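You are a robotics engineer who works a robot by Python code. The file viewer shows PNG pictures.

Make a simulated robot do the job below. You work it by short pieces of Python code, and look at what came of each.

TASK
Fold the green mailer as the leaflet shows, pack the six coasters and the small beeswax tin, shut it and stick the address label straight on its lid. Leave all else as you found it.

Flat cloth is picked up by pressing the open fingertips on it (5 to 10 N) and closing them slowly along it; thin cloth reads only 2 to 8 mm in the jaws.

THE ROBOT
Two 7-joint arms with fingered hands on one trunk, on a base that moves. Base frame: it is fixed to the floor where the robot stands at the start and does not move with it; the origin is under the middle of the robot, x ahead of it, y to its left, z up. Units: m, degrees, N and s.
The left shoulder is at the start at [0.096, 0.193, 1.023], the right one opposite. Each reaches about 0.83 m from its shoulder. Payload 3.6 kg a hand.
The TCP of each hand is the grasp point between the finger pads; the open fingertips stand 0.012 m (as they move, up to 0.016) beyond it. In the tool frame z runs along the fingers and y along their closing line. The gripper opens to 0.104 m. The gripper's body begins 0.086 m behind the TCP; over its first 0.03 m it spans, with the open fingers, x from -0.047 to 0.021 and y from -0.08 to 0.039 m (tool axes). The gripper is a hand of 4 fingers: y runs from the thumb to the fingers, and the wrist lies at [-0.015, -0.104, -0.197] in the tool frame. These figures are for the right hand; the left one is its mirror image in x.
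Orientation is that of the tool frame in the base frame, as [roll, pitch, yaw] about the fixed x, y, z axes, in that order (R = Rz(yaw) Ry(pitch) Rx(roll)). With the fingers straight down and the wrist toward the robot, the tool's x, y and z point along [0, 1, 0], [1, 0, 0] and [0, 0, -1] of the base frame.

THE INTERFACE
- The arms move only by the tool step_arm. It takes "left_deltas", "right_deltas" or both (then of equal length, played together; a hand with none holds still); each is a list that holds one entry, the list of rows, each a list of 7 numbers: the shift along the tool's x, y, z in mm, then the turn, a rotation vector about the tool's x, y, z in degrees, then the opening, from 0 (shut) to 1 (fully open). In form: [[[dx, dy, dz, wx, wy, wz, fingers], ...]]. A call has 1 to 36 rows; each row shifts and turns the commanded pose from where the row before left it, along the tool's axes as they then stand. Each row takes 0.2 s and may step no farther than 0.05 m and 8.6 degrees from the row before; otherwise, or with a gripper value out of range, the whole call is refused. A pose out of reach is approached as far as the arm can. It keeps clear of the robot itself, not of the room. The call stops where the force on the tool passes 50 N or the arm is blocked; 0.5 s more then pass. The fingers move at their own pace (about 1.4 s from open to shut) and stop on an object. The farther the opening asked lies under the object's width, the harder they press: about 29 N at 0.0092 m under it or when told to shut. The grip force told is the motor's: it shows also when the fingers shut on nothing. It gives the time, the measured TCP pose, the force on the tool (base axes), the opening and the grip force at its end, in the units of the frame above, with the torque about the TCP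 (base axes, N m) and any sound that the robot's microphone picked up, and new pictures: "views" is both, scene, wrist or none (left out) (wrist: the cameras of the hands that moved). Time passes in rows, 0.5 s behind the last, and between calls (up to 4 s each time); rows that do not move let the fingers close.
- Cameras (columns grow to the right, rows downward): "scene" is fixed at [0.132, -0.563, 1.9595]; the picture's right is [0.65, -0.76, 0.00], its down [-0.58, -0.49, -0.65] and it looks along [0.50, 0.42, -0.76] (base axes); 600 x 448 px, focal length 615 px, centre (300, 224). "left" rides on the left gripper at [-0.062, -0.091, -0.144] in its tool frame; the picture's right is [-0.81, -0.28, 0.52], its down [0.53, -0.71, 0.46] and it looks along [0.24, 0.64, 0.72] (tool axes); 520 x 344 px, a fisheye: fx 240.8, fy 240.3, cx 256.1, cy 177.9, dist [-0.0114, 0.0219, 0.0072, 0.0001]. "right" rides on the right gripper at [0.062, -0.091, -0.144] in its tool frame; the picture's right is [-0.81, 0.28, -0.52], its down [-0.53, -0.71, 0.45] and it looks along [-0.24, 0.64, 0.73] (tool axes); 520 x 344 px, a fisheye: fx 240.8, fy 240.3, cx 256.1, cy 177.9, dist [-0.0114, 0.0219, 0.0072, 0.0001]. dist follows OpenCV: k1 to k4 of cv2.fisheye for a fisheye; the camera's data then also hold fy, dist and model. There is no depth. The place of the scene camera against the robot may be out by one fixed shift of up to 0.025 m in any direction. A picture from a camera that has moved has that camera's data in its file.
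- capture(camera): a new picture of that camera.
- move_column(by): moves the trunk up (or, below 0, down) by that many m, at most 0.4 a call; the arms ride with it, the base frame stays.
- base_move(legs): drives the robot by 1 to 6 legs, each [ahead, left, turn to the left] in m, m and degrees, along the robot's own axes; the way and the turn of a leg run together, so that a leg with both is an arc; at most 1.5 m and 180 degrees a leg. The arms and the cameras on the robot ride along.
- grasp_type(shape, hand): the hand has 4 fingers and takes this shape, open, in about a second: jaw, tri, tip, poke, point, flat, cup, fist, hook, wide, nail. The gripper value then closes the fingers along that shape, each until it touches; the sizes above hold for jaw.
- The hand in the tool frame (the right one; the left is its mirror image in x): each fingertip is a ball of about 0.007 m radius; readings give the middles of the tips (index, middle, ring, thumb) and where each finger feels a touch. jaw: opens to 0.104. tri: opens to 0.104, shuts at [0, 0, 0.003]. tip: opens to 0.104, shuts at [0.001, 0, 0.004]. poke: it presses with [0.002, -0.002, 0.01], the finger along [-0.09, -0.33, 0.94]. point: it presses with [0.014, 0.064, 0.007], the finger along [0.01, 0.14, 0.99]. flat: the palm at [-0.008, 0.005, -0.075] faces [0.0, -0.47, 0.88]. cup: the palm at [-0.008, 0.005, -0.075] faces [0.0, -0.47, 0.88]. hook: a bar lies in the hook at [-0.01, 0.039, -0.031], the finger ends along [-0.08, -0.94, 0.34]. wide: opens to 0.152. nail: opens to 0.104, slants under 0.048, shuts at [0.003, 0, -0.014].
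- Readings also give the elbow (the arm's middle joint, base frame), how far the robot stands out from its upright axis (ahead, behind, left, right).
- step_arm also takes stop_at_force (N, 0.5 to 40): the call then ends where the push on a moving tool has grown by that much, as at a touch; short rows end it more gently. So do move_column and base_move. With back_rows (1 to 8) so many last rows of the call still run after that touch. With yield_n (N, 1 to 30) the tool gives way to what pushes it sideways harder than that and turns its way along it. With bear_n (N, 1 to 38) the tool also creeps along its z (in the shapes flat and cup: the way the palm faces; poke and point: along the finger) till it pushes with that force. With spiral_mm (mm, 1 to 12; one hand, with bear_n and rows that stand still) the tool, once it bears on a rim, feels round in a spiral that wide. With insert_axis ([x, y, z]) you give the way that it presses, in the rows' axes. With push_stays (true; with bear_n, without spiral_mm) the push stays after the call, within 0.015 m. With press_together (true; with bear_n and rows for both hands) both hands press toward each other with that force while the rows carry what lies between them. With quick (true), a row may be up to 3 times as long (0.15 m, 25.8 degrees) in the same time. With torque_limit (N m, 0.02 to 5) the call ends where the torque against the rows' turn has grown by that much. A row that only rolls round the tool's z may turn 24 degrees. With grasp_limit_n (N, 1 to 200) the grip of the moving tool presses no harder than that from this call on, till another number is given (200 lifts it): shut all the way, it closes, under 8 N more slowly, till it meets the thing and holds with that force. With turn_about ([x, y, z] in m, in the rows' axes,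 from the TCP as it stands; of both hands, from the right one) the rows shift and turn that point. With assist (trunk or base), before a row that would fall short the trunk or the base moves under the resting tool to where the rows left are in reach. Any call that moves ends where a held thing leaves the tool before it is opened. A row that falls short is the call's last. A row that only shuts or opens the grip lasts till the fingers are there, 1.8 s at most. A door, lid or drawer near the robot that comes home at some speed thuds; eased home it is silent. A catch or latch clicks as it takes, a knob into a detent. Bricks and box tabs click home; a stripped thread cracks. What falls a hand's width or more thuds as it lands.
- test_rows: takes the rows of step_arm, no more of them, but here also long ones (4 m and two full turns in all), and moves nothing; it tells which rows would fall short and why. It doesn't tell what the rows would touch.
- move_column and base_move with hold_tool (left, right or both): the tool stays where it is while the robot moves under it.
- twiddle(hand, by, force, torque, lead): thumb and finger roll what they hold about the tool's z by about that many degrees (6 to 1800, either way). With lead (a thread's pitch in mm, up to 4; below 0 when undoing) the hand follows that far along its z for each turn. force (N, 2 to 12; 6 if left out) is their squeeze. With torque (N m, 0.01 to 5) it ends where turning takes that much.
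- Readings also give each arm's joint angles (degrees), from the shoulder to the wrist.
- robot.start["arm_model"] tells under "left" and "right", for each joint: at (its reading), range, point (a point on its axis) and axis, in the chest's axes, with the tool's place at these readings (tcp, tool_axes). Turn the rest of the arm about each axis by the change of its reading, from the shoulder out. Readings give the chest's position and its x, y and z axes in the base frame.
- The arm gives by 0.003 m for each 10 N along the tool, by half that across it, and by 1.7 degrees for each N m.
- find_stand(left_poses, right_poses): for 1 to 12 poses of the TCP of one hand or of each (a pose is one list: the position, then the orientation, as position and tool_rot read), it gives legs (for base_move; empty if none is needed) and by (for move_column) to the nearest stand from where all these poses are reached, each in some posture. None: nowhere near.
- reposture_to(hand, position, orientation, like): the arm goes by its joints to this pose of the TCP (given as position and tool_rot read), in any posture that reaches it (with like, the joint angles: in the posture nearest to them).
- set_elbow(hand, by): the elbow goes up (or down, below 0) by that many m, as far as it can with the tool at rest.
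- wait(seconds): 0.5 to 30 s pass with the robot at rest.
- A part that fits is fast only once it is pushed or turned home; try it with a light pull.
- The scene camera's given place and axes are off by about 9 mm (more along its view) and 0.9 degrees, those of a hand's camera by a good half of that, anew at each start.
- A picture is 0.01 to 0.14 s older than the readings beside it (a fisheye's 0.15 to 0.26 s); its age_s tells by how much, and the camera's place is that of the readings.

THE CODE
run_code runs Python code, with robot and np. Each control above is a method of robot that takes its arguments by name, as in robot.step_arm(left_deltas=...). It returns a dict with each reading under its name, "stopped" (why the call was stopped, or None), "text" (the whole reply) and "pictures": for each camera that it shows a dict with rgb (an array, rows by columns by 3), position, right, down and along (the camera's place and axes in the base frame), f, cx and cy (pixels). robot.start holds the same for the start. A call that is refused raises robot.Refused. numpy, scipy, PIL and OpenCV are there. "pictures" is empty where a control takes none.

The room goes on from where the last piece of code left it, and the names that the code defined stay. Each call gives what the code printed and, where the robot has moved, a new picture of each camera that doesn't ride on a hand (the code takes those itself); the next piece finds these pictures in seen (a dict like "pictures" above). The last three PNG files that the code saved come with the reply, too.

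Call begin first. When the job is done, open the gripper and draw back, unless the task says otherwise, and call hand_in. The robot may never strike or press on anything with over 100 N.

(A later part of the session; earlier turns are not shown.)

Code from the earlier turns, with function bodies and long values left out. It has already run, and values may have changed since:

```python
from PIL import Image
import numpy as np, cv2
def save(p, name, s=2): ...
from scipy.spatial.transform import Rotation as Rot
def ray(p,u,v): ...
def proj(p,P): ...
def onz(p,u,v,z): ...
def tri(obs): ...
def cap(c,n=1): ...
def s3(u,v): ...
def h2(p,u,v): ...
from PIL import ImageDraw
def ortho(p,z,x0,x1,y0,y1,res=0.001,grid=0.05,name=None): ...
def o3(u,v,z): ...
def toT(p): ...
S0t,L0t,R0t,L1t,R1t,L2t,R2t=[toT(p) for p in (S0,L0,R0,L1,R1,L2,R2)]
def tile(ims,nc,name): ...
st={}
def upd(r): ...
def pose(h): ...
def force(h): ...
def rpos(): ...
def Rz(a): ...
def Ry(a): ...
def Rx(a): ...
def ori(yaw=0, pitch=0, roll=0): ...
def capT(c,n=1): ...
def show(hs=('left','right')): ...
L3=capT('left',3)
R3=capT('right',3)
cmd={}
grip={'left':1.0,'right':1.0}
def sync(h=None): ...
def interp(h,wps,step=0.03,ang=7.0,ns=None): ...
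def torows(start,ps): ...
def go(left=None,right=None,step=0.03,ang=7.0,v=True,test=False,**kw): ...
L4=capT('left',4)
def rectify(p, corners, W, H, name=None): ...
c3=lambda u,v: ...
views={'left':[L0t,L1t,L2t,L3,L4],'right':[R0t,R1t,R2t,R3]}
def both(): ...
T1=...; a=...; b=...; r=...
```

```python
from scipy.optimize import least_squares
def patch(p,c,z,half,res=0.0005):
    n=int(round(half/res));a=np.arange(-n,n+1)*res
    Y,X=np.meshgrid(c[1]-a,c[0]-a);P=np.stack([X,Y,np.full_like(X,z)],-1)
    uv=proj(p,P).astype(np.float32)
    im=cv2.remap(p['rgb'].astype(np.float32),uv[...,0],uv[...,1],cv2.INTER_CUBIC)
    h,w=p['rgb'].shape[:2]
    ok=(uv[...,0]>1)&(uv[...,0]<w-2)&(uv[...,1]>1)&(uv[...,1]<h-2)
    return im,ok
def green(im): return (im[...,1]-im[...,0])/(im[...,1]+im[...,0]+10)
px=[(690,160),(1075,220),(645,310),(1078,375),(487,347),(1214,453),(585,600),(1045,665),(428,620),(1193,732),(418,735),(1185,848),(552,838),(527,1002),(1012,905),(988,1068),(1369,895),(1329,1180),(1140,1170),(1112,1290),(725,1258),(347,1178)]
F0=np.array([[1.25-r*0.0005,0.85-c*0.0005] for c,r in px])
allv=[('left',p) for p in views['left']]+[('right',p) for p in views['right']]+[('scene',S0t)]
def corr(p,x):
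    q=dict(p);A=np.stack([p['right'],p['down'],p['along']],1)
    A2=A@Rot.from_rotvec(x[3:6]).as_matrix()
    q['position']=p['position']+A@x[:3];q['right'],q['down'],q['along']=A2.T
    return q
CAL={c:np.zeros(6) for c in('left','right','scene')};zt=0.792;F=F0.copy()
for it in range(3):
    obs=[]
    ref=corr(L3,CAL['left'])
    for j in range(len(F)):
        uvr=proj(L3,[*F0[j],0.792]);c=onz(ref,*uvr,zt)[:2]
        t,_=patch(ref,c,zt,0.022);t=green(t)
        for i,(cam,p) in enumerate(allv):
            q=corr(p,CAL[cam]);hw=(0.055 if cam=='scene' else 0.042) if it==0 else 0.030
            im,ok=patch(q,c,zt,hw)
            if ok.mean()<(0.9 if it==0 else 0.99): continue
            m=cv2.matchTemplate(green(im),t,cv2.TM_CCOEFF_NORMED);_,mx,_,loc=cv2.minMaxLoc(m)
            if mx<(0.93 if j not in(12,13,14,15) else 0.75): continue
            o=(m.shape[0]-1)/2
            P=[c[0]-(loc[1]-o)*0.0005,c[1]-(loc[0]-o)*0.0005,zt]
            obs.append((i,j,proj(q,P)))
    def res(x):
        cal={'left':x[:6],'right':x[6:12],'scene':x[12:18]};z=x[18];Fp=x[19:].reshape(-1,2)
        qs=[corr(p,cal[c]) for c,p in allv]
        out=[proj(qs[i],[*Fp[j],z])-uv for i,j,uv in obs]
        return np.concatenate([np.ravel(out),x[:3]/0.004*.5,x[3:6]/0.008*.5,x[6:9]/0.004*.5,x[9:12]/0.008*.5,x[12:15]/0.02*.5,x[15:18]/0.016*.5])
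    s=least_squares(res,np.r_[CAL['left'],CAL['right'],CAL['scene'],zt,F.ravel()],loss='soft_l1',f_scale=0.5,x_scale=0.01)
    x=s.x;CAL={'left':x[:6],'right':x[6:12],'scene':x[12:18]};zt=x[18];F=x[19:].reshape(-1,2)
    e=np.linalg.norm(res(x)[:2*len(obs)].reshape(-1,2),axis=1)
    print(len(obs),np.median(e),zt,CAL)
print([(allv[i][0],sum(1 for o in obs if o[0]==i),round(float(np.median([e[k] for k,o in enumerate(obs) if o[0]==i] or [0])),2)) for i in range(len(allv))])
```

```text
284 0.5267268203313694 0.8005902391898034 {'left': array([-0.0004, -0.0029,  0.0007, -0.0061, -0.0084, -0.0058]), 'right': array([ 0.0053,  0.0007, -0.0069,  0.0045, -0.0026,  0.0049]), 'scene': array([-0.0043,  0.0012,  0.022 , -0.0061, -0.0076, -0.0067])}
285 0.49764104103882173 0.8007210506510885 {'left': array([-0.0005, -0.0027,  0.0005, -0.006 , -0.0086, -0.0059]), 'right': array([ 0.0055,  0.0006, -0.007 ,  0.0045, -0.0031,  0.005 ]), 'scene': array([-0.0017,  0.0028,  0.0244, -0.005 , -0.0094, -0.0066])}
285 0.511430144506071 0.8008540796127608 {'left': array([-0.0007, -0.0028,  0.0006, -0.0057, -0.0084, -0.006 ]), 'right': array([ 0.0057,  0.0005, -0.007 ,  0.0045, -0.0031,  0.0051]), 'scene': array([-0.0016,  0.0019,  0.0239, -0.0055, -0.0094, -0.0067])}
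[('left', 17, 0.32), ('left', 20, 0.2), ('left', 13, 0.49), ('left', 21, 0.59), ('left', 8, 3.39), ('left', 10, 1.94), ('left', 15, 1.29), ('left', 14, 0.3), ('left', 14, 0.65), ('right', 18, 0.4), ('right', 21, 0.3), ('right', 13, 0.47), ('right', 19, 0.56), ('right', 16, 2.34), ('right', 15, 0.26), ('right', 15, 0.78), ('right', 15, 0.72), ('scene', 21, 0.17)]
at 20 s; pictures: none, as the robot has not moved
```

```python
def settle(t=0.6): upd(robot.wait(seconds=t))
views={'left':[L0t,L1t],'right':[R0t,R1t]}
settle();sync();both()
for T1 in [dict(left=[([0.78,0.56,0.92],ori(-35,0))],right=[([0.72,0.30,0.92],ori(30,0))]),
           dict(left=[([0.74,0.52,1.02],ori(-50,-5))],right=[([0.66,0.24,1.00],ori(40,-5))]),
           dict(left=[([0.74,0.62,1.02],ori(15,0))],right=[([0.70,0.26,1.02],ori(-15,0))]),
           dict(left=[([0.80,0.60,0.95],ori(-10,10))],right=[([0.76,0.25,0.95],ori(10,10))]),
           ]:
    r=go(**T1,test=True)
    if 'every row' in r['text']:
        go(**T1);settle();a,b=both()
allv=[('left',p) for p in views['left']]+[('right',p) for p in views['right']]+[('scene',S0t)]
def calib():
    global CAL,zt,F
    for it in range(2):
        obs=[]
        ref=corr(L3,CAL['left'])
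        for j in range(len(F)):
            uvr=proj(L3,[*F0[j],0.792]);c=onz(ref,*uvr,zt)[:2]
            t,_=patch(ref,c,zt,0.022);t=green(t)
            for i,(cam,p) in enumerate(allv):
                q=corr(p,CAL[cam]);hw=0.031
                im,ok=patch(q,c,zt,hw)
                if ok.mean()<0.99: continue
                m=cv2.matchTemplate(green(im),t,cv2.TM_CCOEFF_NORMED);_,mx,_,loc=cv2.minMaxLoc(m)
                if mx<(0.93 if j not in(12,13,14,15) else 0.75): continue
                o=(m.shape[0]-1)/2
                P=[c[0]-(loc[1]-o)*0.0005,c[1]-(loc[0]-o)*0.0005,zt]
                obs.append((i,j,proj(q,P)))
        def res(x):
            cal={'left':x[:6],'right':x[6:12],'scene':x[12:18]};z=x[18];Fp=x[19:].reshape(-1,2)
            qs=[corr(p,cal[c]) for c,p in allv]
            out=[proj(qs[i],[*Fp[j],z])-uv for i,j,uv in obs]
            return np.concatenate([np.ravel(out),x[:3]/0.004*.5,x[3:6]/0.008*.5,x[6:9]/0.004*.5,x[9:12]/0.008*.5,x[12:15]/0.02*.5,x[15:18]/0.016*.5])
        s=least_squares(res,np.r_[CAL['left'],CAL['right'],CAL['scene'],zt,F.ravel()],loss='soft_l1',f_scale=0.5,x_scale=0.01)
        x=s.x;CAL={'left':x[:6],'right':x[6:12],'scene':x[12:18]};zt=x[18];F=x[19:].reshape(-1,2)
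        e=np.linalg.norm(res(x)[:2*len(obs)].reshape(-1,2),axis=1)
        print(len(obs),np.median(e),zt,CAL)
    print([(allv[i][0],sum(1 for o in obs if o[0]==i),round(float(np.median([e[k] for k,o in enumerate(obs) if o[0]==i] or [0])),2)) for i in range(len(allv))])
calib()
```

```text
every row is in reach
left fingertips at the last pose, as now bent (base frame): [[0.968, 0.133, 0.918], [0.983, 0.141, 0.917], [0.999, 0.149, 0.921], [0.914, 0.237, 0.919]]
right fingertips at the last pose, as now bent (base frame): [[0.837, -0.014, 0.916], [0.84, -0.03, 0.915], [0.842, -0.047, 0.919], [0.721, -0.031, 0.917]]
left p [0.7827 0.5614 0.9203] z [-0. -0. -1.] y [ 0.82 -0.58 -0.  ] F [-0.2 -0.4 -0.5] w 0.1036 gf 0.0 elb [0.48 0.81 1.09] q [ 69  52 -52 106  60 -62  10]
right p [0.7202 0.3005 0.9185] z [-0. -0. -1.] y [ 0.87  0.5  -0.  ] F [ 0.9 -0.1  0.7] w 0.1036 gf 0.1 elb [ 0.5  -0.02  1.09] q [ 74  49 -66 122  43 -68  40]
  err left [2.656  1.4109 0.3   ] 0.2
  err right [ 0.2201  0.5297 -1.5   ] 0.1
every row is in reach
left fingertips at the last pose, as now bent (base frame): [[0.9, 0.11, 1.013], [0.917, 0.113, 1.012], [0.934, 0.116, 1.016], [0.875, 0.224, 1.024]]
right fingertips at the last pose, as now bent (base frame): [[0.755, -0.034, 0.991], [0.76, -0.05, 0.99], [0.765, -0.066, 0.993], [0.644, -0.071, 1.002]]
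left p [0.7428 0.5227 1.0227] z [-0.05  0.07 -1.  ] y [ 0.64 -0.76 -0.08] F [ 0.3  1.1 -0.9] w 0.1036 gf 0.1 elb [0.52 0.8  1.13] q [ 83  49 -51 112  75 -79   5]
right p [0.6594 0.2403 0.9983] z [-0.07 -0.05 -1.  ] y [ 0.76  0.64 -0.09] F [ 0.1  0.2 -0.4] w 0.1036 gf 0.0 elb [ 0.46 -0.07  1.16] q [ 82  65 -59 134  69 -72  26]
  err left [2.8198 2.7062 2.7   ] 0.2
  err right [-0.5749  0.295  -1.7   ] 0.2
every row is in reach
left fingertips at the last pose, as now bent (base frame): [[0.989, 0.242, 1.018], [0.992, 0.259, 1.017], [0.996, 0.275, 1.021], [0.874, 0.267, 1.019]]
right fingertips at the last pose, as now bent (base frame): [[0.794, -0.086, 1.016], [0.784, -0.099, 1.015], [0.773, -0.112, 1.018], [0.7, -0.016, 1.017]]
left p [0.7413 0.6197 1.0214] z [ 0.  0. -1.] y [0.97 0.26 0.  ] F [-0.1  0.3  0.2] w 0.1036 gf 0.1 elb [0.48 0.84 1.13] q [ 78  57 -50 127  45 -97  68]
right p [0.6999 0.2606 1.0188] z [-0. -0. -1.] y [ 0.97 -0.26 -0.  ] F [ 0.6  0.5 -0.1] w 0.1036 gf 0.0 elb [ 0.54 -0.    1.14] q [  90   45  -67  134   44 -108   88]
  err left [ 1.2601 -0.3082  1.4   ] 0.1
every row is in reach
left fingertips at the last pose, as now bent (base frame): [[1.023, 0.177, 0.958], [1.034, 0.19, 0.957], [1.043, 0.204, 0.961], [0.931, 0.247, 0.938]]
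right fingertips at the last pose, as now bent (base frame): [[0.853, -0.096, 0.956], [0.85, -0.113, 0.955], [0.845, -0.129, 0.959], [0.74, -0.073, 0.936]]
left p [0.8021 0.6018 0.952 ] z [ 0.18 -0.03 -0.98] y [ 0.97 -0.17  0.18] F [-0.2 -0.3  0.9] w 0.1036 gf 0.0 elb [0.46 0.84 1.11] q [ 68  59 -54 115  37 -60  46]
right p [0.7603 0.2492 0.9511] z [ 0.17  0.03 -0.98] y [0.97 0.17 0.18] F [ 0.1 -0.6  0.3] w 0.1036 gf 0.0 elb [ 0.49 -0.04  1.12] q [ 82  56 -74 126  29 -68  65]
  err left [2.148  1.8337 2.    ] 0.3
246 0.3747797656183543 0.8006547453683126 {'left': array([ 0.0019, -0.0034,  0.0029, -0.003 , -0.0068, -0.0044]), 'right': array([ 0.008 ,  0.0003, -0.0058,  0.0007, -0.0035,  0.0066]), 'scene': array([ 0.0028,  0.0041,  0.0268, -0.0057, -0.0111, -0.0034])}
245 0.3771206259988947 0.8008027219505266 {'left': array([ 0.0016, -0.0035,  0.0027, -0.0031, -0.0067, -0.0044]), 'right': array([ 0.0082,  0.0001, -0.0061,  0.0005, -0.0034,  0.0065]), 'scene': array([ 0.0028,  0.004 ,  0.0262, -0.0056, -0.0111, -0.0039])}
[('left', 17, 0.26), ('left', 20, 0.27), ('left', 14, 0.56), ('left', 14, 0.39), ('left', 14, 0.41), ('left', 14, 0.37), ('left', 14, 0.31), ('right', 18, 0.41), ('right', 21, 0.48), ('right', 15, 0.33), ('right', 15, 0.59), ('right', 16, 0.73), ('right', 18, 0.29), ('right', 14, 0.72), ('scene', 21, 0.2)]
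at 30 s; pictures: scene
```

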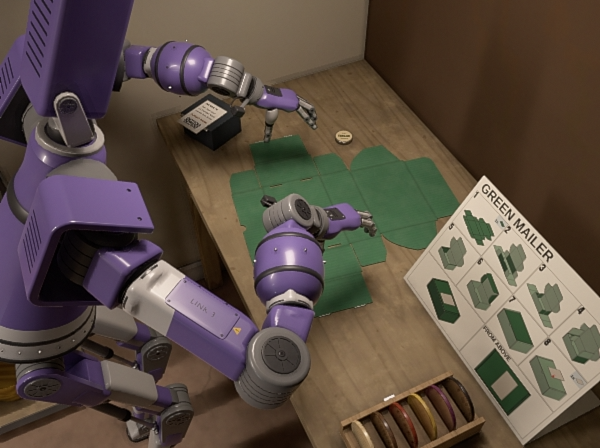

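```python
def snap(c,n=2): return corr(capT(c,n),CAL[c])
def trim(hs=('left','right'),k=0.5):
    for h in hs:
        p,R=pose(h);c,Rc=cmd[h]
        cmd[h]=(c+k*(p-c),Rc@Rot.from_rotvec(k*Rot.from_matrix(Rc.T@R).as_rotvec()).as_matrix())
cmd['left']=(cmd['left'][0]+[0.0022,0.0014,0.0016],cmd['left'][1])
def shape(h,s):
    r=upd(robot.grasp_type(shape=s,hand=h));grip[h]=1.0;return r
def tips(h):
    p,R=pose(h);return p+np.array(st[h+'_fingertips'])@R.T
def crop(p,P,half=60,s=6):
    u,v=proj(p,P);im=Image.fromarray(p['rgb']).crop((int(u-half),int(v-half),int(u+half),int(v+half)))
    return im.resize((2*half*s,2*half*s),Image.BICUBIC)
go(left=[([0.74,0.56,0.90],ori(-20,10))],right=[([0.80,0.38,0.92],ori(0,0))])
r=shape('right','nail');print(r['text'])
ims=[]
for g in [1.0,0.6,0.46,0.35,0.2,0.0]:
    go(right=[(None,None,g)],v=False);settle()
    print(g,st['right_gripper_width'],st['right_fingertips'])
    a=snap('left');ims.append(crop(a,pose('right')[0]+[0,0,0.03],60,4))
tile(ims,3,'o.png');save(a,'left.png');save(snap('right'),'right.png')
```

```text
left p [0.7416 0.5609 0.8995] z [ 0.16 -0.06 -0.98] y [ 0.93 -0.33  0.17] F [-0.2 -0.8 -0.4] w 0.1036 gf 0.2 elb [0.44 0.85 1.09] q [ 60  61 -59 123  30 -52  47]
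right p [0.7995 0.3783 0.9197] z [ 0.    0.01 -1.  ] y [1. 0. 0.] F [-0.4  0.1  0.3] w 0.1036 gf 0.0 elb [0.58 0.1  1.09] q [ 86  24 -76 101  31 -85  72]
  err left [ 1.5576  0.9238 -0.5   ] 0.2
  err right [-0.4969 -1.6888 -0.3   ] 0.4
time: 33.0
left_position: [0.9074, 0.2029, 0.8995]
left_tool_rot: [170.0, 0.2, 45.6]
left_wrist_force: [-1.0, 0.0, 0.4]
left_ft_torque: [-0.02, -0.03, 0.0]
left_gripper_width: 0.1036
left_finger_force: 0.0
left_shape: jaw
left_fingertips: [[-0.0055, 0.0577, 0.0031], [0.0101, 0.0589, 0.0038], [0.0282, 0.0596, 0.0002], [0.0002, -0.0591, 0.002]]
left_joint angles: [60.5, 60.9, -58.6, 122.9, 29.5, -52.4, 47.1]
left_elbow: [0.7469, 0.5893, 1.0938]
right_position: [0.8844, 0.0126, 0.9197]
right_tool_rot: [179.8, -0.3, 65.6]
right_wrist_force: [-0.3, -0.1, 0.2]
right_ft_torque: [-0.03, 0.02, 0.02]
right_gripper_width: 0.1036
right_finger_force: 0.1
right_shape: nail
right_fingertips: [[0.0006, 0.0589, 0.0031], [-0.0088, -0.0032, -0.0464], [-0.0248, -0.0075, -0.0511], [-0.0005, -0.0596, 0.0018]]
right_joint angles: [85.7, 24.1, -75.5, 101.1, 30.9, -84.9, 71.9]
right_elbow: [0.5705, -0.1519, 1.0944]
trunk travel left (down, up): [-0.452, 0.084]
robot x, y, heading: [0.3968, 0.2484, -24.4]
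stands out: [0.608, 0.26, 0.526, 0.359]
chest position: [0.432, 0.234, 1.2314]
chest axes: [[0.8385, -0.3813, -0.3893], [0.4139, 0.9103, 0.0], [0.3544, -0.1612, 0.9211]]
1.0 0.1038 [[0.0003, 0.0575, 0.0021], [-0.0092, -0.0035, -0.0472], [-0.0249, -0.0073, -0.0555], [0.0001, -0.0603, 0.0013]]
0.6 0.0624 [[-0.0003, 0.0379, -0.0033], [-0.0091, -0.0028, -0.0473], [-0.0243, -0.0069, -0.0555], [-0.0004, -0.0385, -0.0038]]
0.46 0.0475 [[0.0013, 0.0315, -0.0139], [-0.0091, -0.0028, -0.0473], [-0.0243, -0.0069, -0.0555], [0.0007, -0.0312, -0.0142]]
0.35 0.0365 [[0.0013, 0.0261, -0.0143], [-0.0094, -0.0039, -0.0475], [-0.0251, -0.0067, -0.0553], [0.0019, -0.026, -0.0148]]
0.2 0.0201 [[0.002, 0.0179, -0.0127], [-0.0095, -0.0045, -0.0459], [-0.0255, -0.0075, -0.0551], [0.0014, -0.0182, -0.014]]
0.0 0.0002 [[0.0045, 0.0032, -0.0142], [-0.0089, -0.0033, -0.0527], [-0.0251, -0.0072, -0.0614], [0.0021, -0.0059, -0.0145]]
at 44 s; pictures: scene, o.png, left.png, right.png
```

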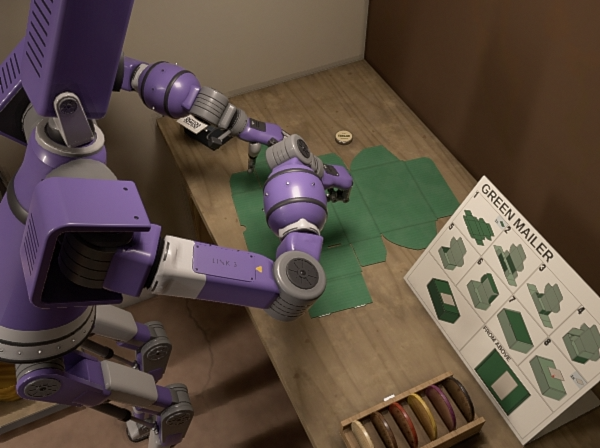

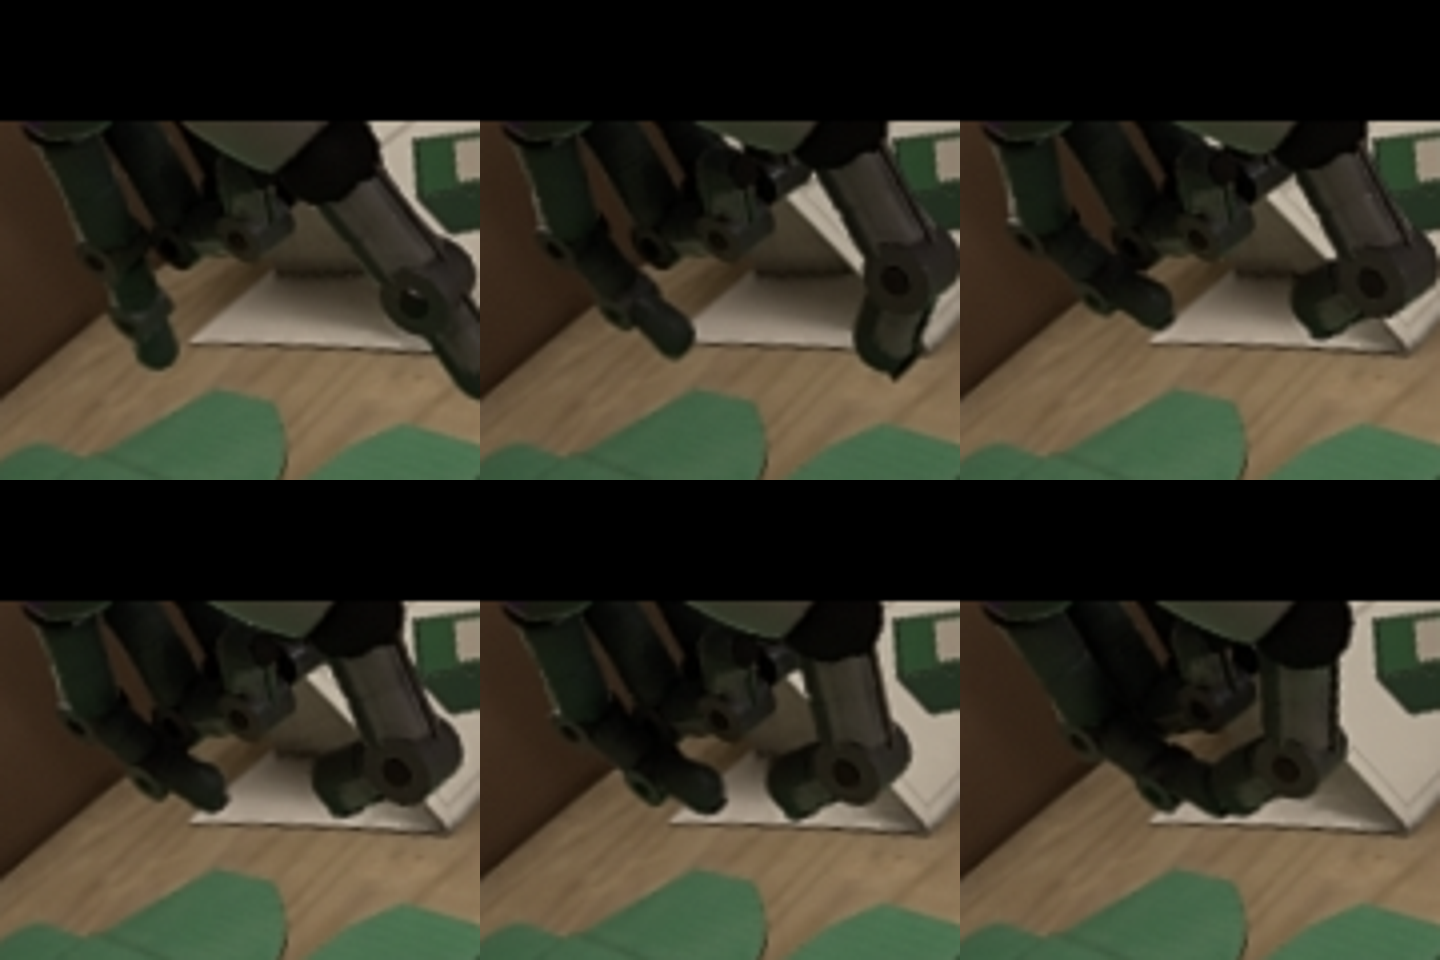

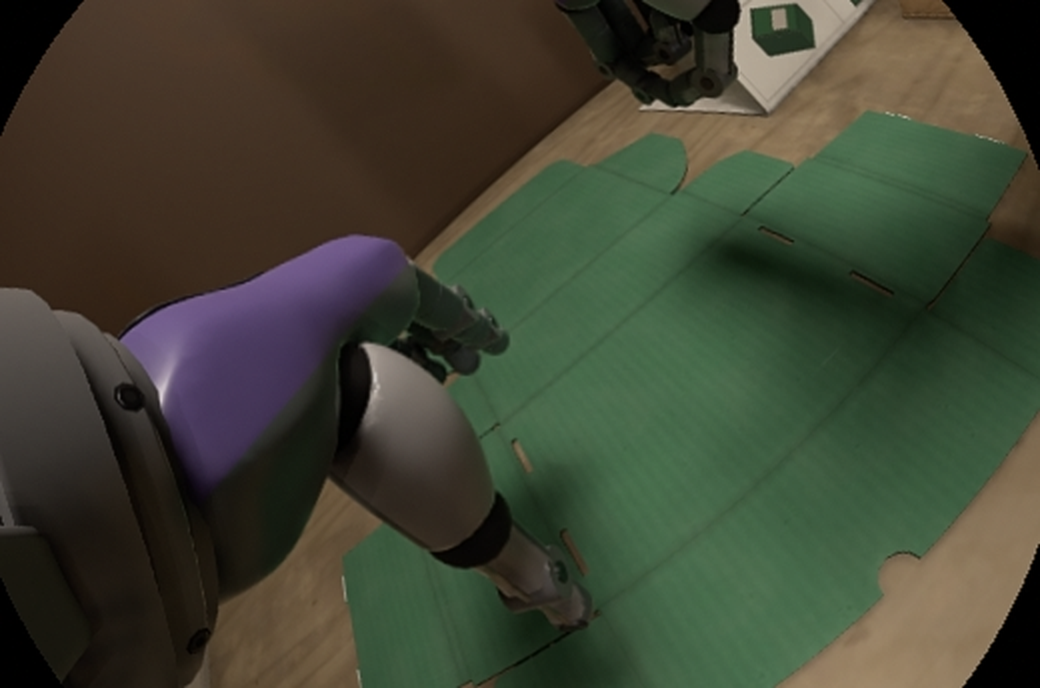

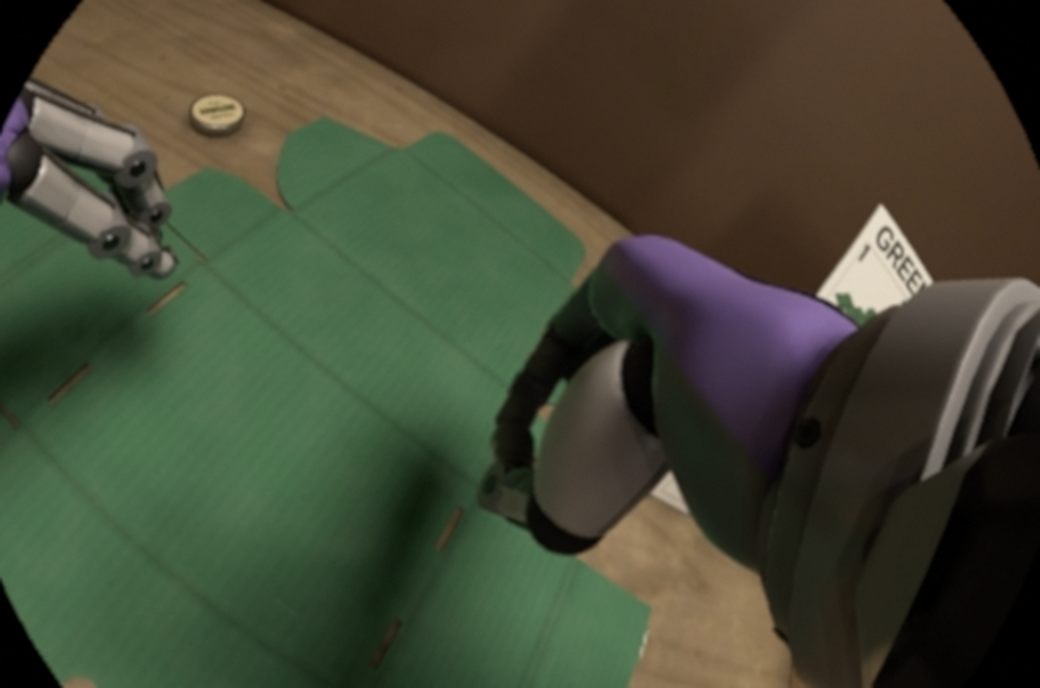

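```python
ZB=0.8007
def orthoB(p,org,yaw,z,a0,a1,b0,b1,res=0.0005,grid=0.02,name=None):
    as_=np.arange(a1,a0,-res);bs=np.arange(b1,b0,-res)
    B,A=np.meshgrid(bs,as_);c,s=np.cos(np.radians(yaw)),np.sin(np.radians(yaw))
    P=np.stack([org[0]+A*c-B*s,org[1]+A*s+B*c,np.full_like(A,z)],-1)
    uv=proj(p,P).astype(np.float32)
    im=Image.fromarray(cv2.remap(p['rgb'],uv[...,0],uv[...,1],cv2.INTER_CUBIC))
    d=ImageDraw.Draw(im,'RGBA')
    if grid:
        for x in np.arange(np.ceil(a0/grid)*grid,a1,grid):
            r=(a1-x)/res;d.line([(0,r),(im.width,r)],fill=(255,255,255,30));d.text((2,r),'%.0f'%(x*1000),fill=(255,255,0,255))
        for y in np.arange(np.ceil(b0/grid)*grid,b1,grid):
            c_=(b1-y)/res;d.line([(c_,0),(c_,im.height)],fill=(255,255,255,30));d.text((c_+2,2),'%.0f'%(y*1000),fill=(255,255,0,255))
    if name: im.save(name)
    return im
sl=F[12:16];org=sl.mean(0);d=(sl[0]+sl[1]-sl[2]-sl[3])/2;yaw=np.degrees(np.arctan2(d[1],d[0]))-90
print(org,yaw,np.linalg.norm(d))
print(((F-org)@Rz(yaw)[:2,:2]*1000).round(1))
orthoB(corr(views['left'][4],CAL['left']),org,yaw,ZB,-0.18,0.42,-0.32,0.32,name='o.png');
```

```text
[0.7764 0.4637] -7.788289993266105 0.22852934750715775
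[[ 379.9   94.5]
 [ 377.3  -96.1]
 [ 303.9  105.4]
 [ 302.8 -109.8]
 [ 275.2  180.3]
 [ 274.1 -180.5]
 [ 159.2  115.7]
 [ 159.6 -115.5]
 [ 139.   189.9]
 [ 137.1 -190. ]
 [  81.8  186.7]
 [  80.3 -194.4]
 [  40.7  113.9]
 [ -40.7  114.6]
 [  40.4 -114.3]
 [ -40.4 -114.2]
 [  70.1 -286.2]
 [ -70.5 -286.6]
 [ -79.3 -194.6]
 [-139.6 -189.1]
 [-151.2    0.7]
 [-138.1  190. ]]
at 44 s; pictures: o.png
```

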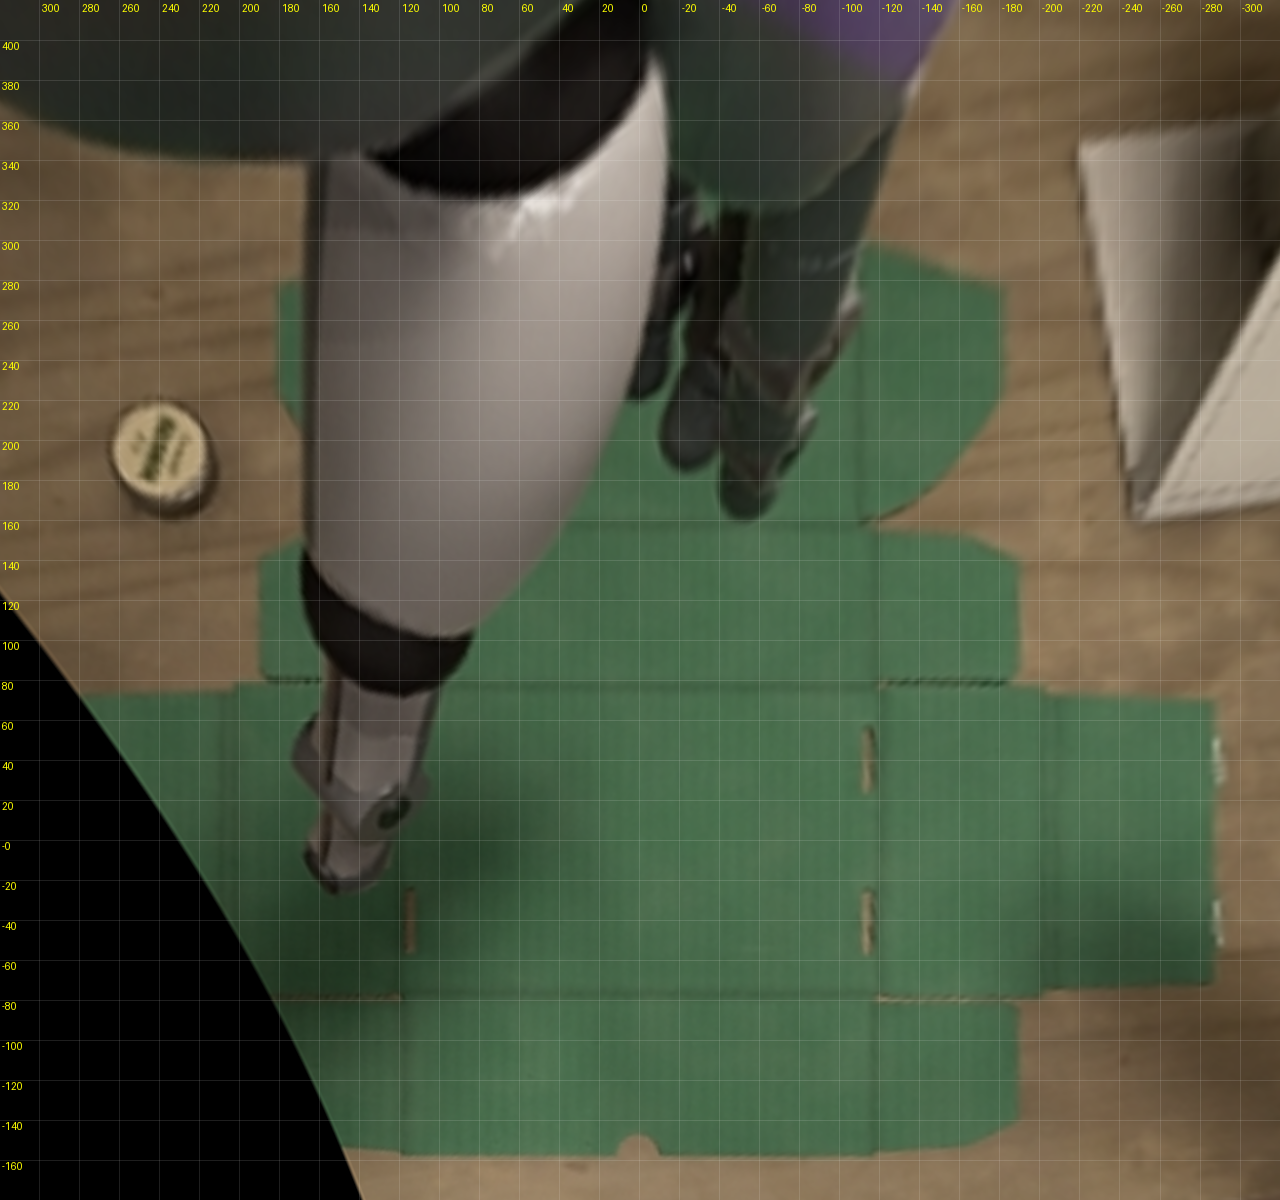

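```python
im=orthoB(corr(L3,CAL['left']),org,yaw,ZB,-0.18,0.42,-0.32,0.32,grid=0.02)
a=np.array(im).astype(float);a=np.clip((a-50)*2.2,0,255).astype(np.uint8);Image.fromarray(a).save('o.png')
```

```text
at 44 s; pictures: o.png
```

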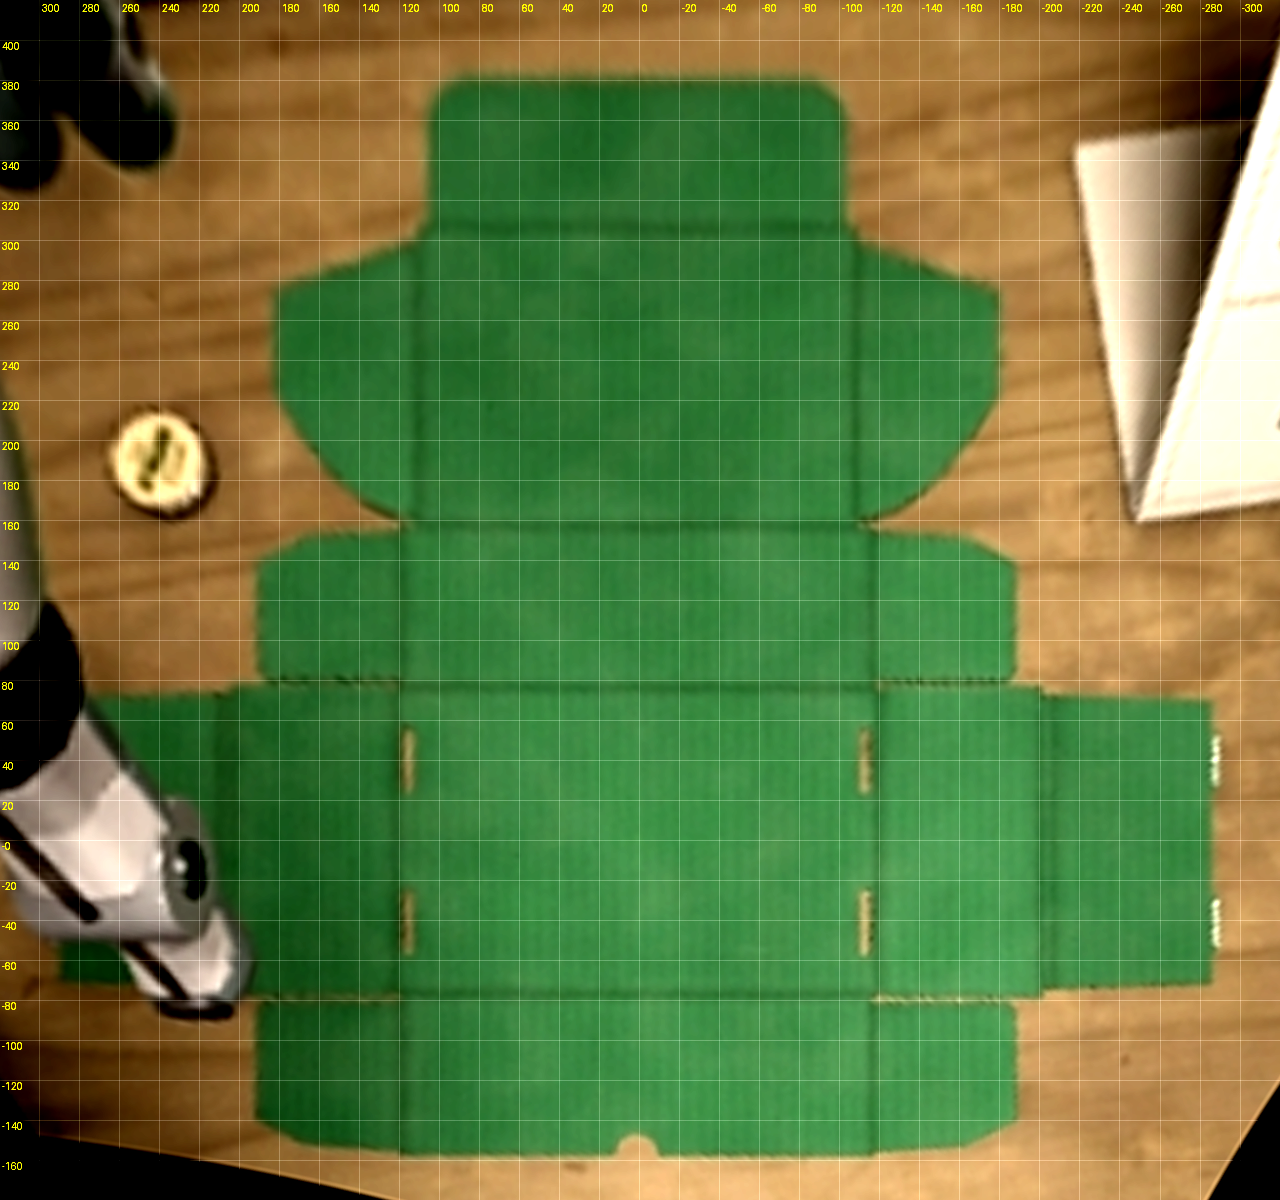

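```python
# panel model (mm), flat coordinates (a,b)
def mir(P): return [(a,-b) for a,b in P]
def flipa(P): return [(-a,b) for a,b in P]
earB=[(81,117.5),(154.5,117.5),(152,168),(139.5,190.5),(86,190.5),(81,186)]
wing=[(160,110),(299,110),(275,182),(240,182),(222,180),(200,169),(181,153),(167,132)]
PAN={'base':(None,None,[(-76,-120.5),(76,-120.5),(76,120.5),(-76,120.5)]),
 'F':('base',((-76,0),(0,1)),[(-76,-117.5),(-157,-117.5),(-157,-11),(-147,0),(-157,11),(-157,117.5),(-76,117.5)]),
 'B':('base',((76,0),(0,-1)),[(76,-117.5),(157.5,-117.5),(157.5,117.5),(76,117.5)]),
 'lid':('B',((157.5,0),(0,-1)),[(157.5,-110),(306,-110),(306,110),(157.5,110)]),
 'tuck':('lid',((306,0),(0,-1)),[(306,-105),(365,-105),(378,-99),(383,-87),(383,87),(378,99),(365,105),(306,105)]),
 'wL':('lid',((0,110),(1,0)),wing),'wR':('lid',((0,-110),(-1,0)),mir(wing)),
 'eBL':('B',((0,117.5),(1,0)),earB),'eBR':('B',((0,-117.5),(-1,0)),mir(earB)),
 'eFL':('F',((0,117.5),(1,0)),flipa(earB)),'eFR':('F',((0,-117.5),(-1,0)),mir(flipa(earB)))}
for s_,n in((1,'L'),(-1,'R')):
    f=(lambda P:P) if s_>0 else mir
    PAN['s'+n]=('base',((0,120.5*s_),(s_,0)),f([(-78,120.5),(78,120.5),(78,202.5),(-78,202.5)]))
    PAN['t'+n]=('s'+n,((0,202.5*s_),(s_,0)),f([(-74,202.5),(74,202.5),(74,208),(-74,208)]))
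    PAN['i'+n]=('t'+n,((0,208*s_),(s_,0)),f([(-74,208),(74,208),(71,287.5),(-71,287.5)]))
box=dict(u=org[0],v=org[1],yaw=yaw,z=ZB-0.0008,**{k:0.0 for k in PAN if k!='base'})
def panT(n,bx=None):
    bx=bx or box;par,h,_=PAN[n]
    if par is None:
        T=np.eye(4);T[:3,:3]=Rz(bx['yaw']);T[:3,3]=[bx['u'],bx['v'],bx['z']];return T
    o=np.array([*h[0],0])/1000;R=Rot.from_rotvec(np.radians(bx[n])*np.array([*h[1],0.])).as_matrix()
    T=np.eye(4);T[:3,:3]=R;T[:3,3]=o-R@o
    return panT(par,bx)@T
def pp(n,a,b,c=0,bx=None): return (panT(n,bx)@np.array([a/1000,b/1000,c/1000,1]))[:3]
def B(a,b,c=0): return pp('base',a,b,c)
def toB(P): return (np.asarray(P)-B(0,0,0))@Rz(box['yaw'])*1000
def overlay(p,s=2,bx=None,names=None,pts=(),name=None,col=(255,255,0,150)):
    im=Image.fromarray(p['rgb']);im=im.resize((im.width*s,im.height*s),Image.BICUBIC);d=ImageDraw.Draw(im,'RGBA')
    for n in (PAN if names is None else names):
        V=np.array([pp(n,a,b,0,bx) for a,b in PAN[n][2]])
        for A,Bq in zip(V,np.roll(V,-1,0)):
            Q=A+np.linspace(0,1,10)[:,None]*(Bq-A)
            if p.get('model')!='fisheye' and ((Q-p['position'])@p['along']).min()<0: continue
            d.line([tuple(x) for x in (proj(p,Q)+.5)*s-.5],fill=col)
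    for P in pts:
        u,v=(proj(p,P)+.5)*s-.5;d.ellipse([u-3,v-3,u+3,v+3],outline=(255,0,0,255))
    if name: im.save(name)
    return im
def vview(p,target,fov=40,n=500,up=(0,0,1)):
    d=np.asarray(target)-p['position'];d=d/np.linalg.norm(d);r=np.cross(d,up);r/=np.linalg.norm(r);dn=np.cross(d,r)
    f=n/2/np.tan(np.radians(fov/2));x,y=np.meshgrid((np.arange(n)-n/2)/f,(np.arange(n)-n/2)/f)
    uv=proj(p,p['position']+d+x[...,None]*r+y[...,None]*dn).astype(np.float32)
    return dict(rgb=cv2.remap(p['rgb'],uv[...,0],uv[...,1],cv2.INTER_CUBIC),position=p['position'],right=r,down=dn,along=d,f=f,cx=n/2,cy=n/2)
def bright(p,g=0.7):
    q=dict(p);q['rgb']=(255*(p['rgb']/255.)**g).astype(np.uint8);return q
T1=dict(left=[([0.80,0.50,0.90],ori(-45,15))],right=[([0.80,0.27,0.93],ori(0,0))])
go(**T1,test=True)
go(right=T1['right']);go(left=T1['left'])
ims=[]
for s_,g in [('poke',1),('point',1),('flat',1),('hook',1),('jaw',1),('jaw',0)]:
    shape('right',s_);go(right=[(None,None,g)],v=False);settle();print(s_,g,st['right_fingertips'])
    a=snap('left');ims.append(overlay(bright(vview(a,pose('right')[0]+[-0.02,0,0.05],55)),1,names=[],pts=[*tips('right'),pose('right')[0]]))
tile(ims,3,'o.png');overlay(a,name='left.png');
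```

```text
every row is in reach
left fingertips at the last pose, as now bent (base frame): [[0.949, 0.068, 0.912], [0.966, 0.073, 0.911], [0.981, 0.079, 0.915], [0.915, 0.176, 0.882]]
right fingertips at the last pose, as now bent (base frame): [[0.845, -0.083, 0.942], [0.833, -0.092, 0.981], [0.824, -0.105, 0.989], [0.836, -0.081, 0.943]]
right p [0.801  0.2683 0.9287] z [ 0.    0.01 -1.  ] y [1. 0. 0.] F [-0.2  0.   0.7] w 0.0002 gf 29.3 elb [0.54 0.01 1.12] q [ 85  43 -73 109  37 -77  65]
  err right [ 0.9515 -1.6928 -1.3   ] 0.4
left p [0.8    0.4995 0.8988] z [ 0.18 -0.18 -0.97] y [ 0.69 -0.68  0.26] F [-0.2 -0.2 -0.1] w 0.1036 gf 0.1 elb [0.49 0.81 1.1 ] q [ 74  52 -69 103  61 -34   6]
poke 1 [[0.0027, 0.0008, 0.0031], [-0.0086, -0.0035, -0.0468], [-0.0247, -0.0069, -0.055], [0.0052, -0.0032, -0.0408]]
point 1 [[0.0126, 0.0589, 0.0033], [-0.0095, -0.0066, -0.0571], [-0.0255, -0.0101, -0.0629], [0.0171, 0.0316, -0.0265]]
flat 1 [[0.0124, 0.096, -0.0239], [-0.0117, 0.1062, -0.0192], [-0.0317, 0.0973, -0.0245], [0.0399, 0.0559, -0.0473]]
hook 1 [[0.0081, 0.0334, -0.0169], [-0.0109, 0.0369, -0.0098], [-0.0275, 0.0323, -0.0146], [0.0502, 0.0484, -0.0413]]
jaw 1 [[0.0058, 0.0589, 0.0029], [-0.0108, 0.0594, 0.0039], [-0.027, 0.0582, 0.0004], [0.0009, -0.0586, 0.0006]]
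jaw 0 [[0.0071, 0.0026, 0.004], [-0.011, 0.0011, 0.0032], [-0.0272, 0.0034, 0.001], [-0.0008, 0.0001, 0.001]]
at 65 s; pictures: scene, o.png, left.png
```

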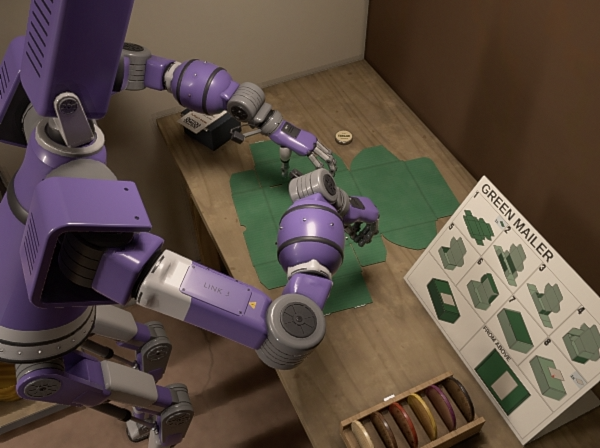

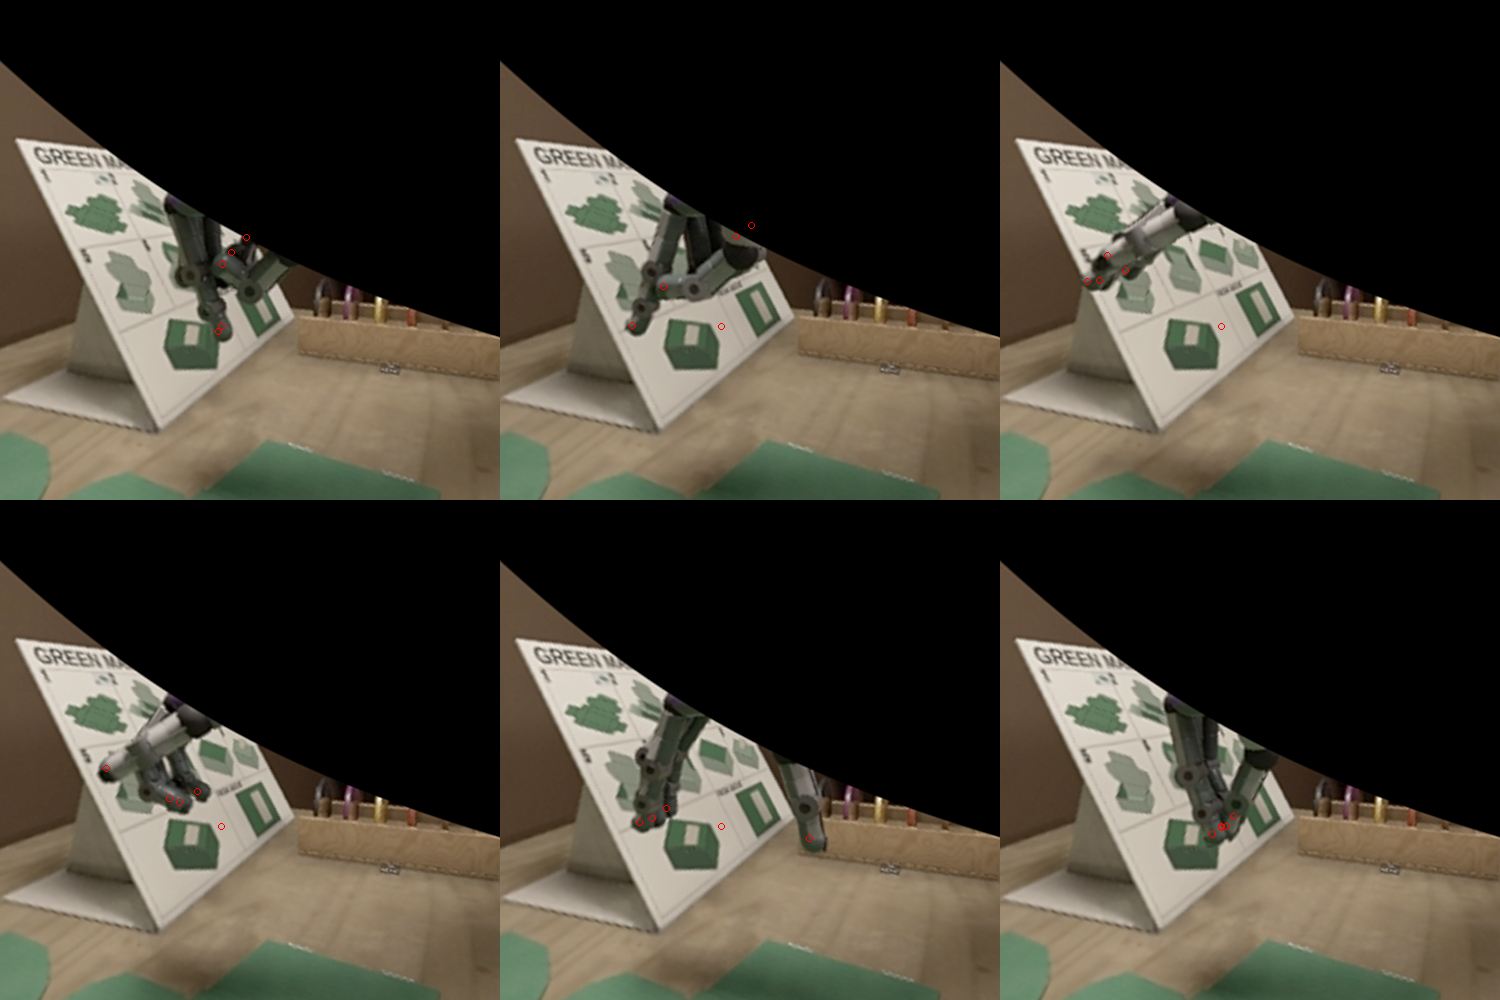

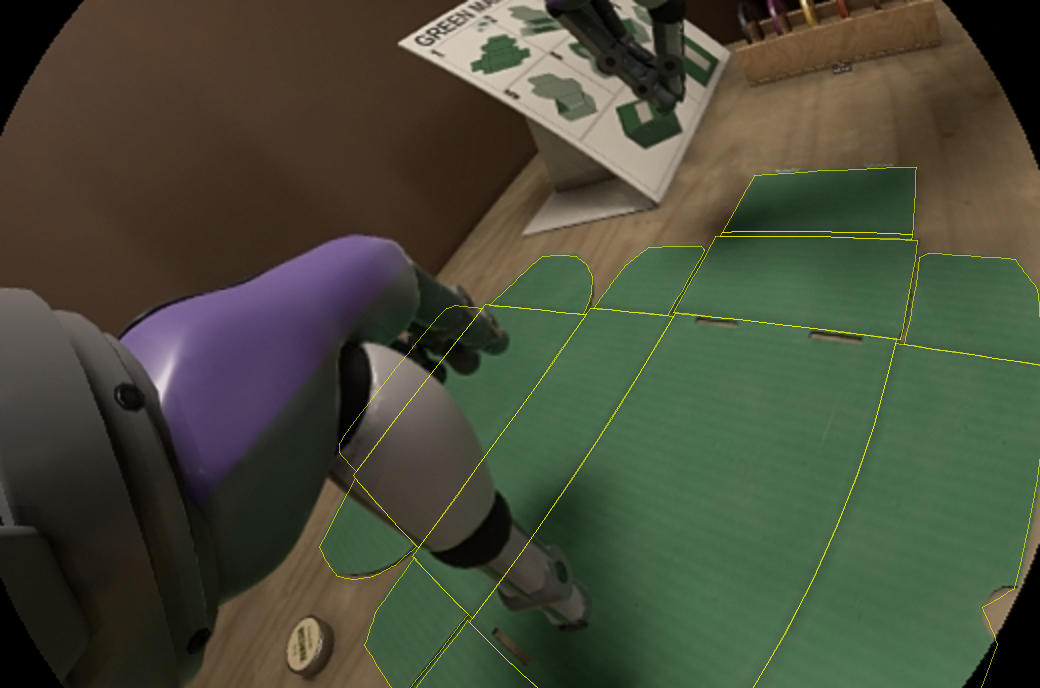

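```python
shape('right','poke');go(left=[([0.80,0.53,0.93],None)],v=False);shape('left','poke')
PK={'right':np.array([0.0027,0.0008,0.0031]),'left':np.array([-0.0027,0.0008,0.0031])}
def tcp(P,R,off): return np.asarray(P)-R@off
Rl,Rr=ori(-30,5),ori(25,5)
T1=dict(left=[(tcp(B(0,95,25),Rl,PK['left']),Rl)],right=[(tcp(B(0,-95,25),Rr,PK['right']),Rr)])
go(**T1,test=True);go(**T1);trim()
def touch(h,d,dist,f=2.0,step=0.002,v=True,**kw):
    p,R=cmd[h];d=np.asarray(d,float);d/=np.linalg.norm(d)
    r=go(**{h:[(p+d*dist,None)]},step=step,stop_at_force=f,v=v,**kw);return r
for h in ['left','right']:
    r=touch(h,[0,0,-1],0.03,2.5);print(tips(h)[0]);
print(r['text'])
```

```text
every row is in reach
left fingertips at the last pose, as now bent (base frame): [[0.952, 0.178, 0.824], [0.954, 0.194, 0.873], [0.965, 0.206, 0.876], [0.941, 0.179, 0.867]]
right fingertips at the last pose, as now bent (base frame): [[0.848, 0.02, 0.824], [0.84, 0.009, 0.873], [0.836, -0.007, 0.881], [0.841, 0.024, 0.867]]
left p [0.7893 0.5622 0.8262] z [ 0.08 -0.04 -1.  ] y [ 0.86 -0.5   0.09] F [ 0.2 -0.2 -0.4] w 0.0 gf 0.2 elb [0.47 0.81 1.08] q [ 68  52 -69  99  46 -39  24]
right p [0.7647 0.3661 0.8288] z [ 0.08  0.04 -1.  ] y [0.9  0.42 0.09] F [-1.6  0.4  0.1] w 0.0 gf 0.0 elb [0.54 0.04 1.06] q [ 76  35 -82 104  24 -56  56]
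  err left [-0.3817  1.5874 -1.7185] 0.2
left p [0.7894 0.5625 0.8134] z [ 0.08 -0.04 -1.  ] y [ 0.86 -0.5   0.09] F [ 0.3 -0.4  1.1] w 0.0 gf 0.0 elb [0.47 0.81 1.08] q [ 67  51 -69  98  45 -38  23]
STOPPED stopped in row 9 (left hand): the force on the tool changed by as much as was asked; the commanded pose now lies on the row's line, as far along as the tool got
[0.7892 0.5606 0.8093]
right p [0.7653 0.3658 0.814 ] z [ 0.08  0.04 -1.  ] y [0.9  0.42 0.09] F [ 0.4  0.3 -0.3] w 0.0 gf 0.0 elb [0.53 0.05 1.05] q [ 74  34 -82 102  22 -54  56]
STOPPED stopped in row 10 (right hand): the force on the tool changed by as much as was asked; the commanded pose now lies on the row's line, as far along as the tool got
[0.7635 0.3682 0.8115]
time: 75.4
left_position: [0.9515, 0.1846, 0.8138]
left_tool_rot: [175.0, -0.1, 35.7]
left_wrist_force: [-0.7, 0.2, 0.2]
left_ft_torque: [0.0, -0.01, 0.0]
left_gripper_width: 0.0
left_finger_force: 0.0
left_shape: poke
left_fingertips: [[-0.0025, -0.0029, 0.0027], [0.0089, -0.0043, -0.0468], [0.0259, -0.0077, -0.0562], [-0.0059, -0.0035, -0.041]]
left_joint angles: [67.3, 51.3, -69.0, 97.7, 44.9, -37.9, 23.3]
left_elbow: [0.7655, 0.5425, 1.0754]
right_position: [0.8481, 0.0155, 0.814]
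right_tool_rot: [175.1, -0.3, 90.4]
right_wrist_force: [0.5, 0.1, -0.3]
right_ft_torque: [-0.04, 0.03, -0.03]
right_gripper_width: 0.0
right_finger_force: 0.0
right_shape: poke
right_fingertips: [[0.0029, -0.0009, 0.0024], [-0.0084, -0.0037, -0.0475], [-0.0242, -0.0078, -0.0543], [0.006, -0.0033, -0.0411]]
right_joint angles: [74.0, 34.3, -81.9, 102.1, 22.0, -54.4, 56.1]
right_elbow: [0.5023, -0.1759, 1.0524]
right joints allow a turn about the tool's z of: [160.0, -40.0]
trunk travel left (down, up): [-0.452, 0.084]
robot x, y, heading: [0.3968, 0.2484, -24.4]
stands out: [0.576, 0.26, 0.493, 0.41]
chest position: [0.4347, 0.2336, 1.2303]
chest axes: [[0.8382, -0.3811, -0.3902], [0.4139, 0.9103, 0.0], [0.3552, -0.1615, 0.9207]]
stopped in row 10 (right hand): the force on the tool changed by as much as was asked; the commanded pose now lies on the row's line, as far along as the tool got
at 75 s; pictures: scene
```

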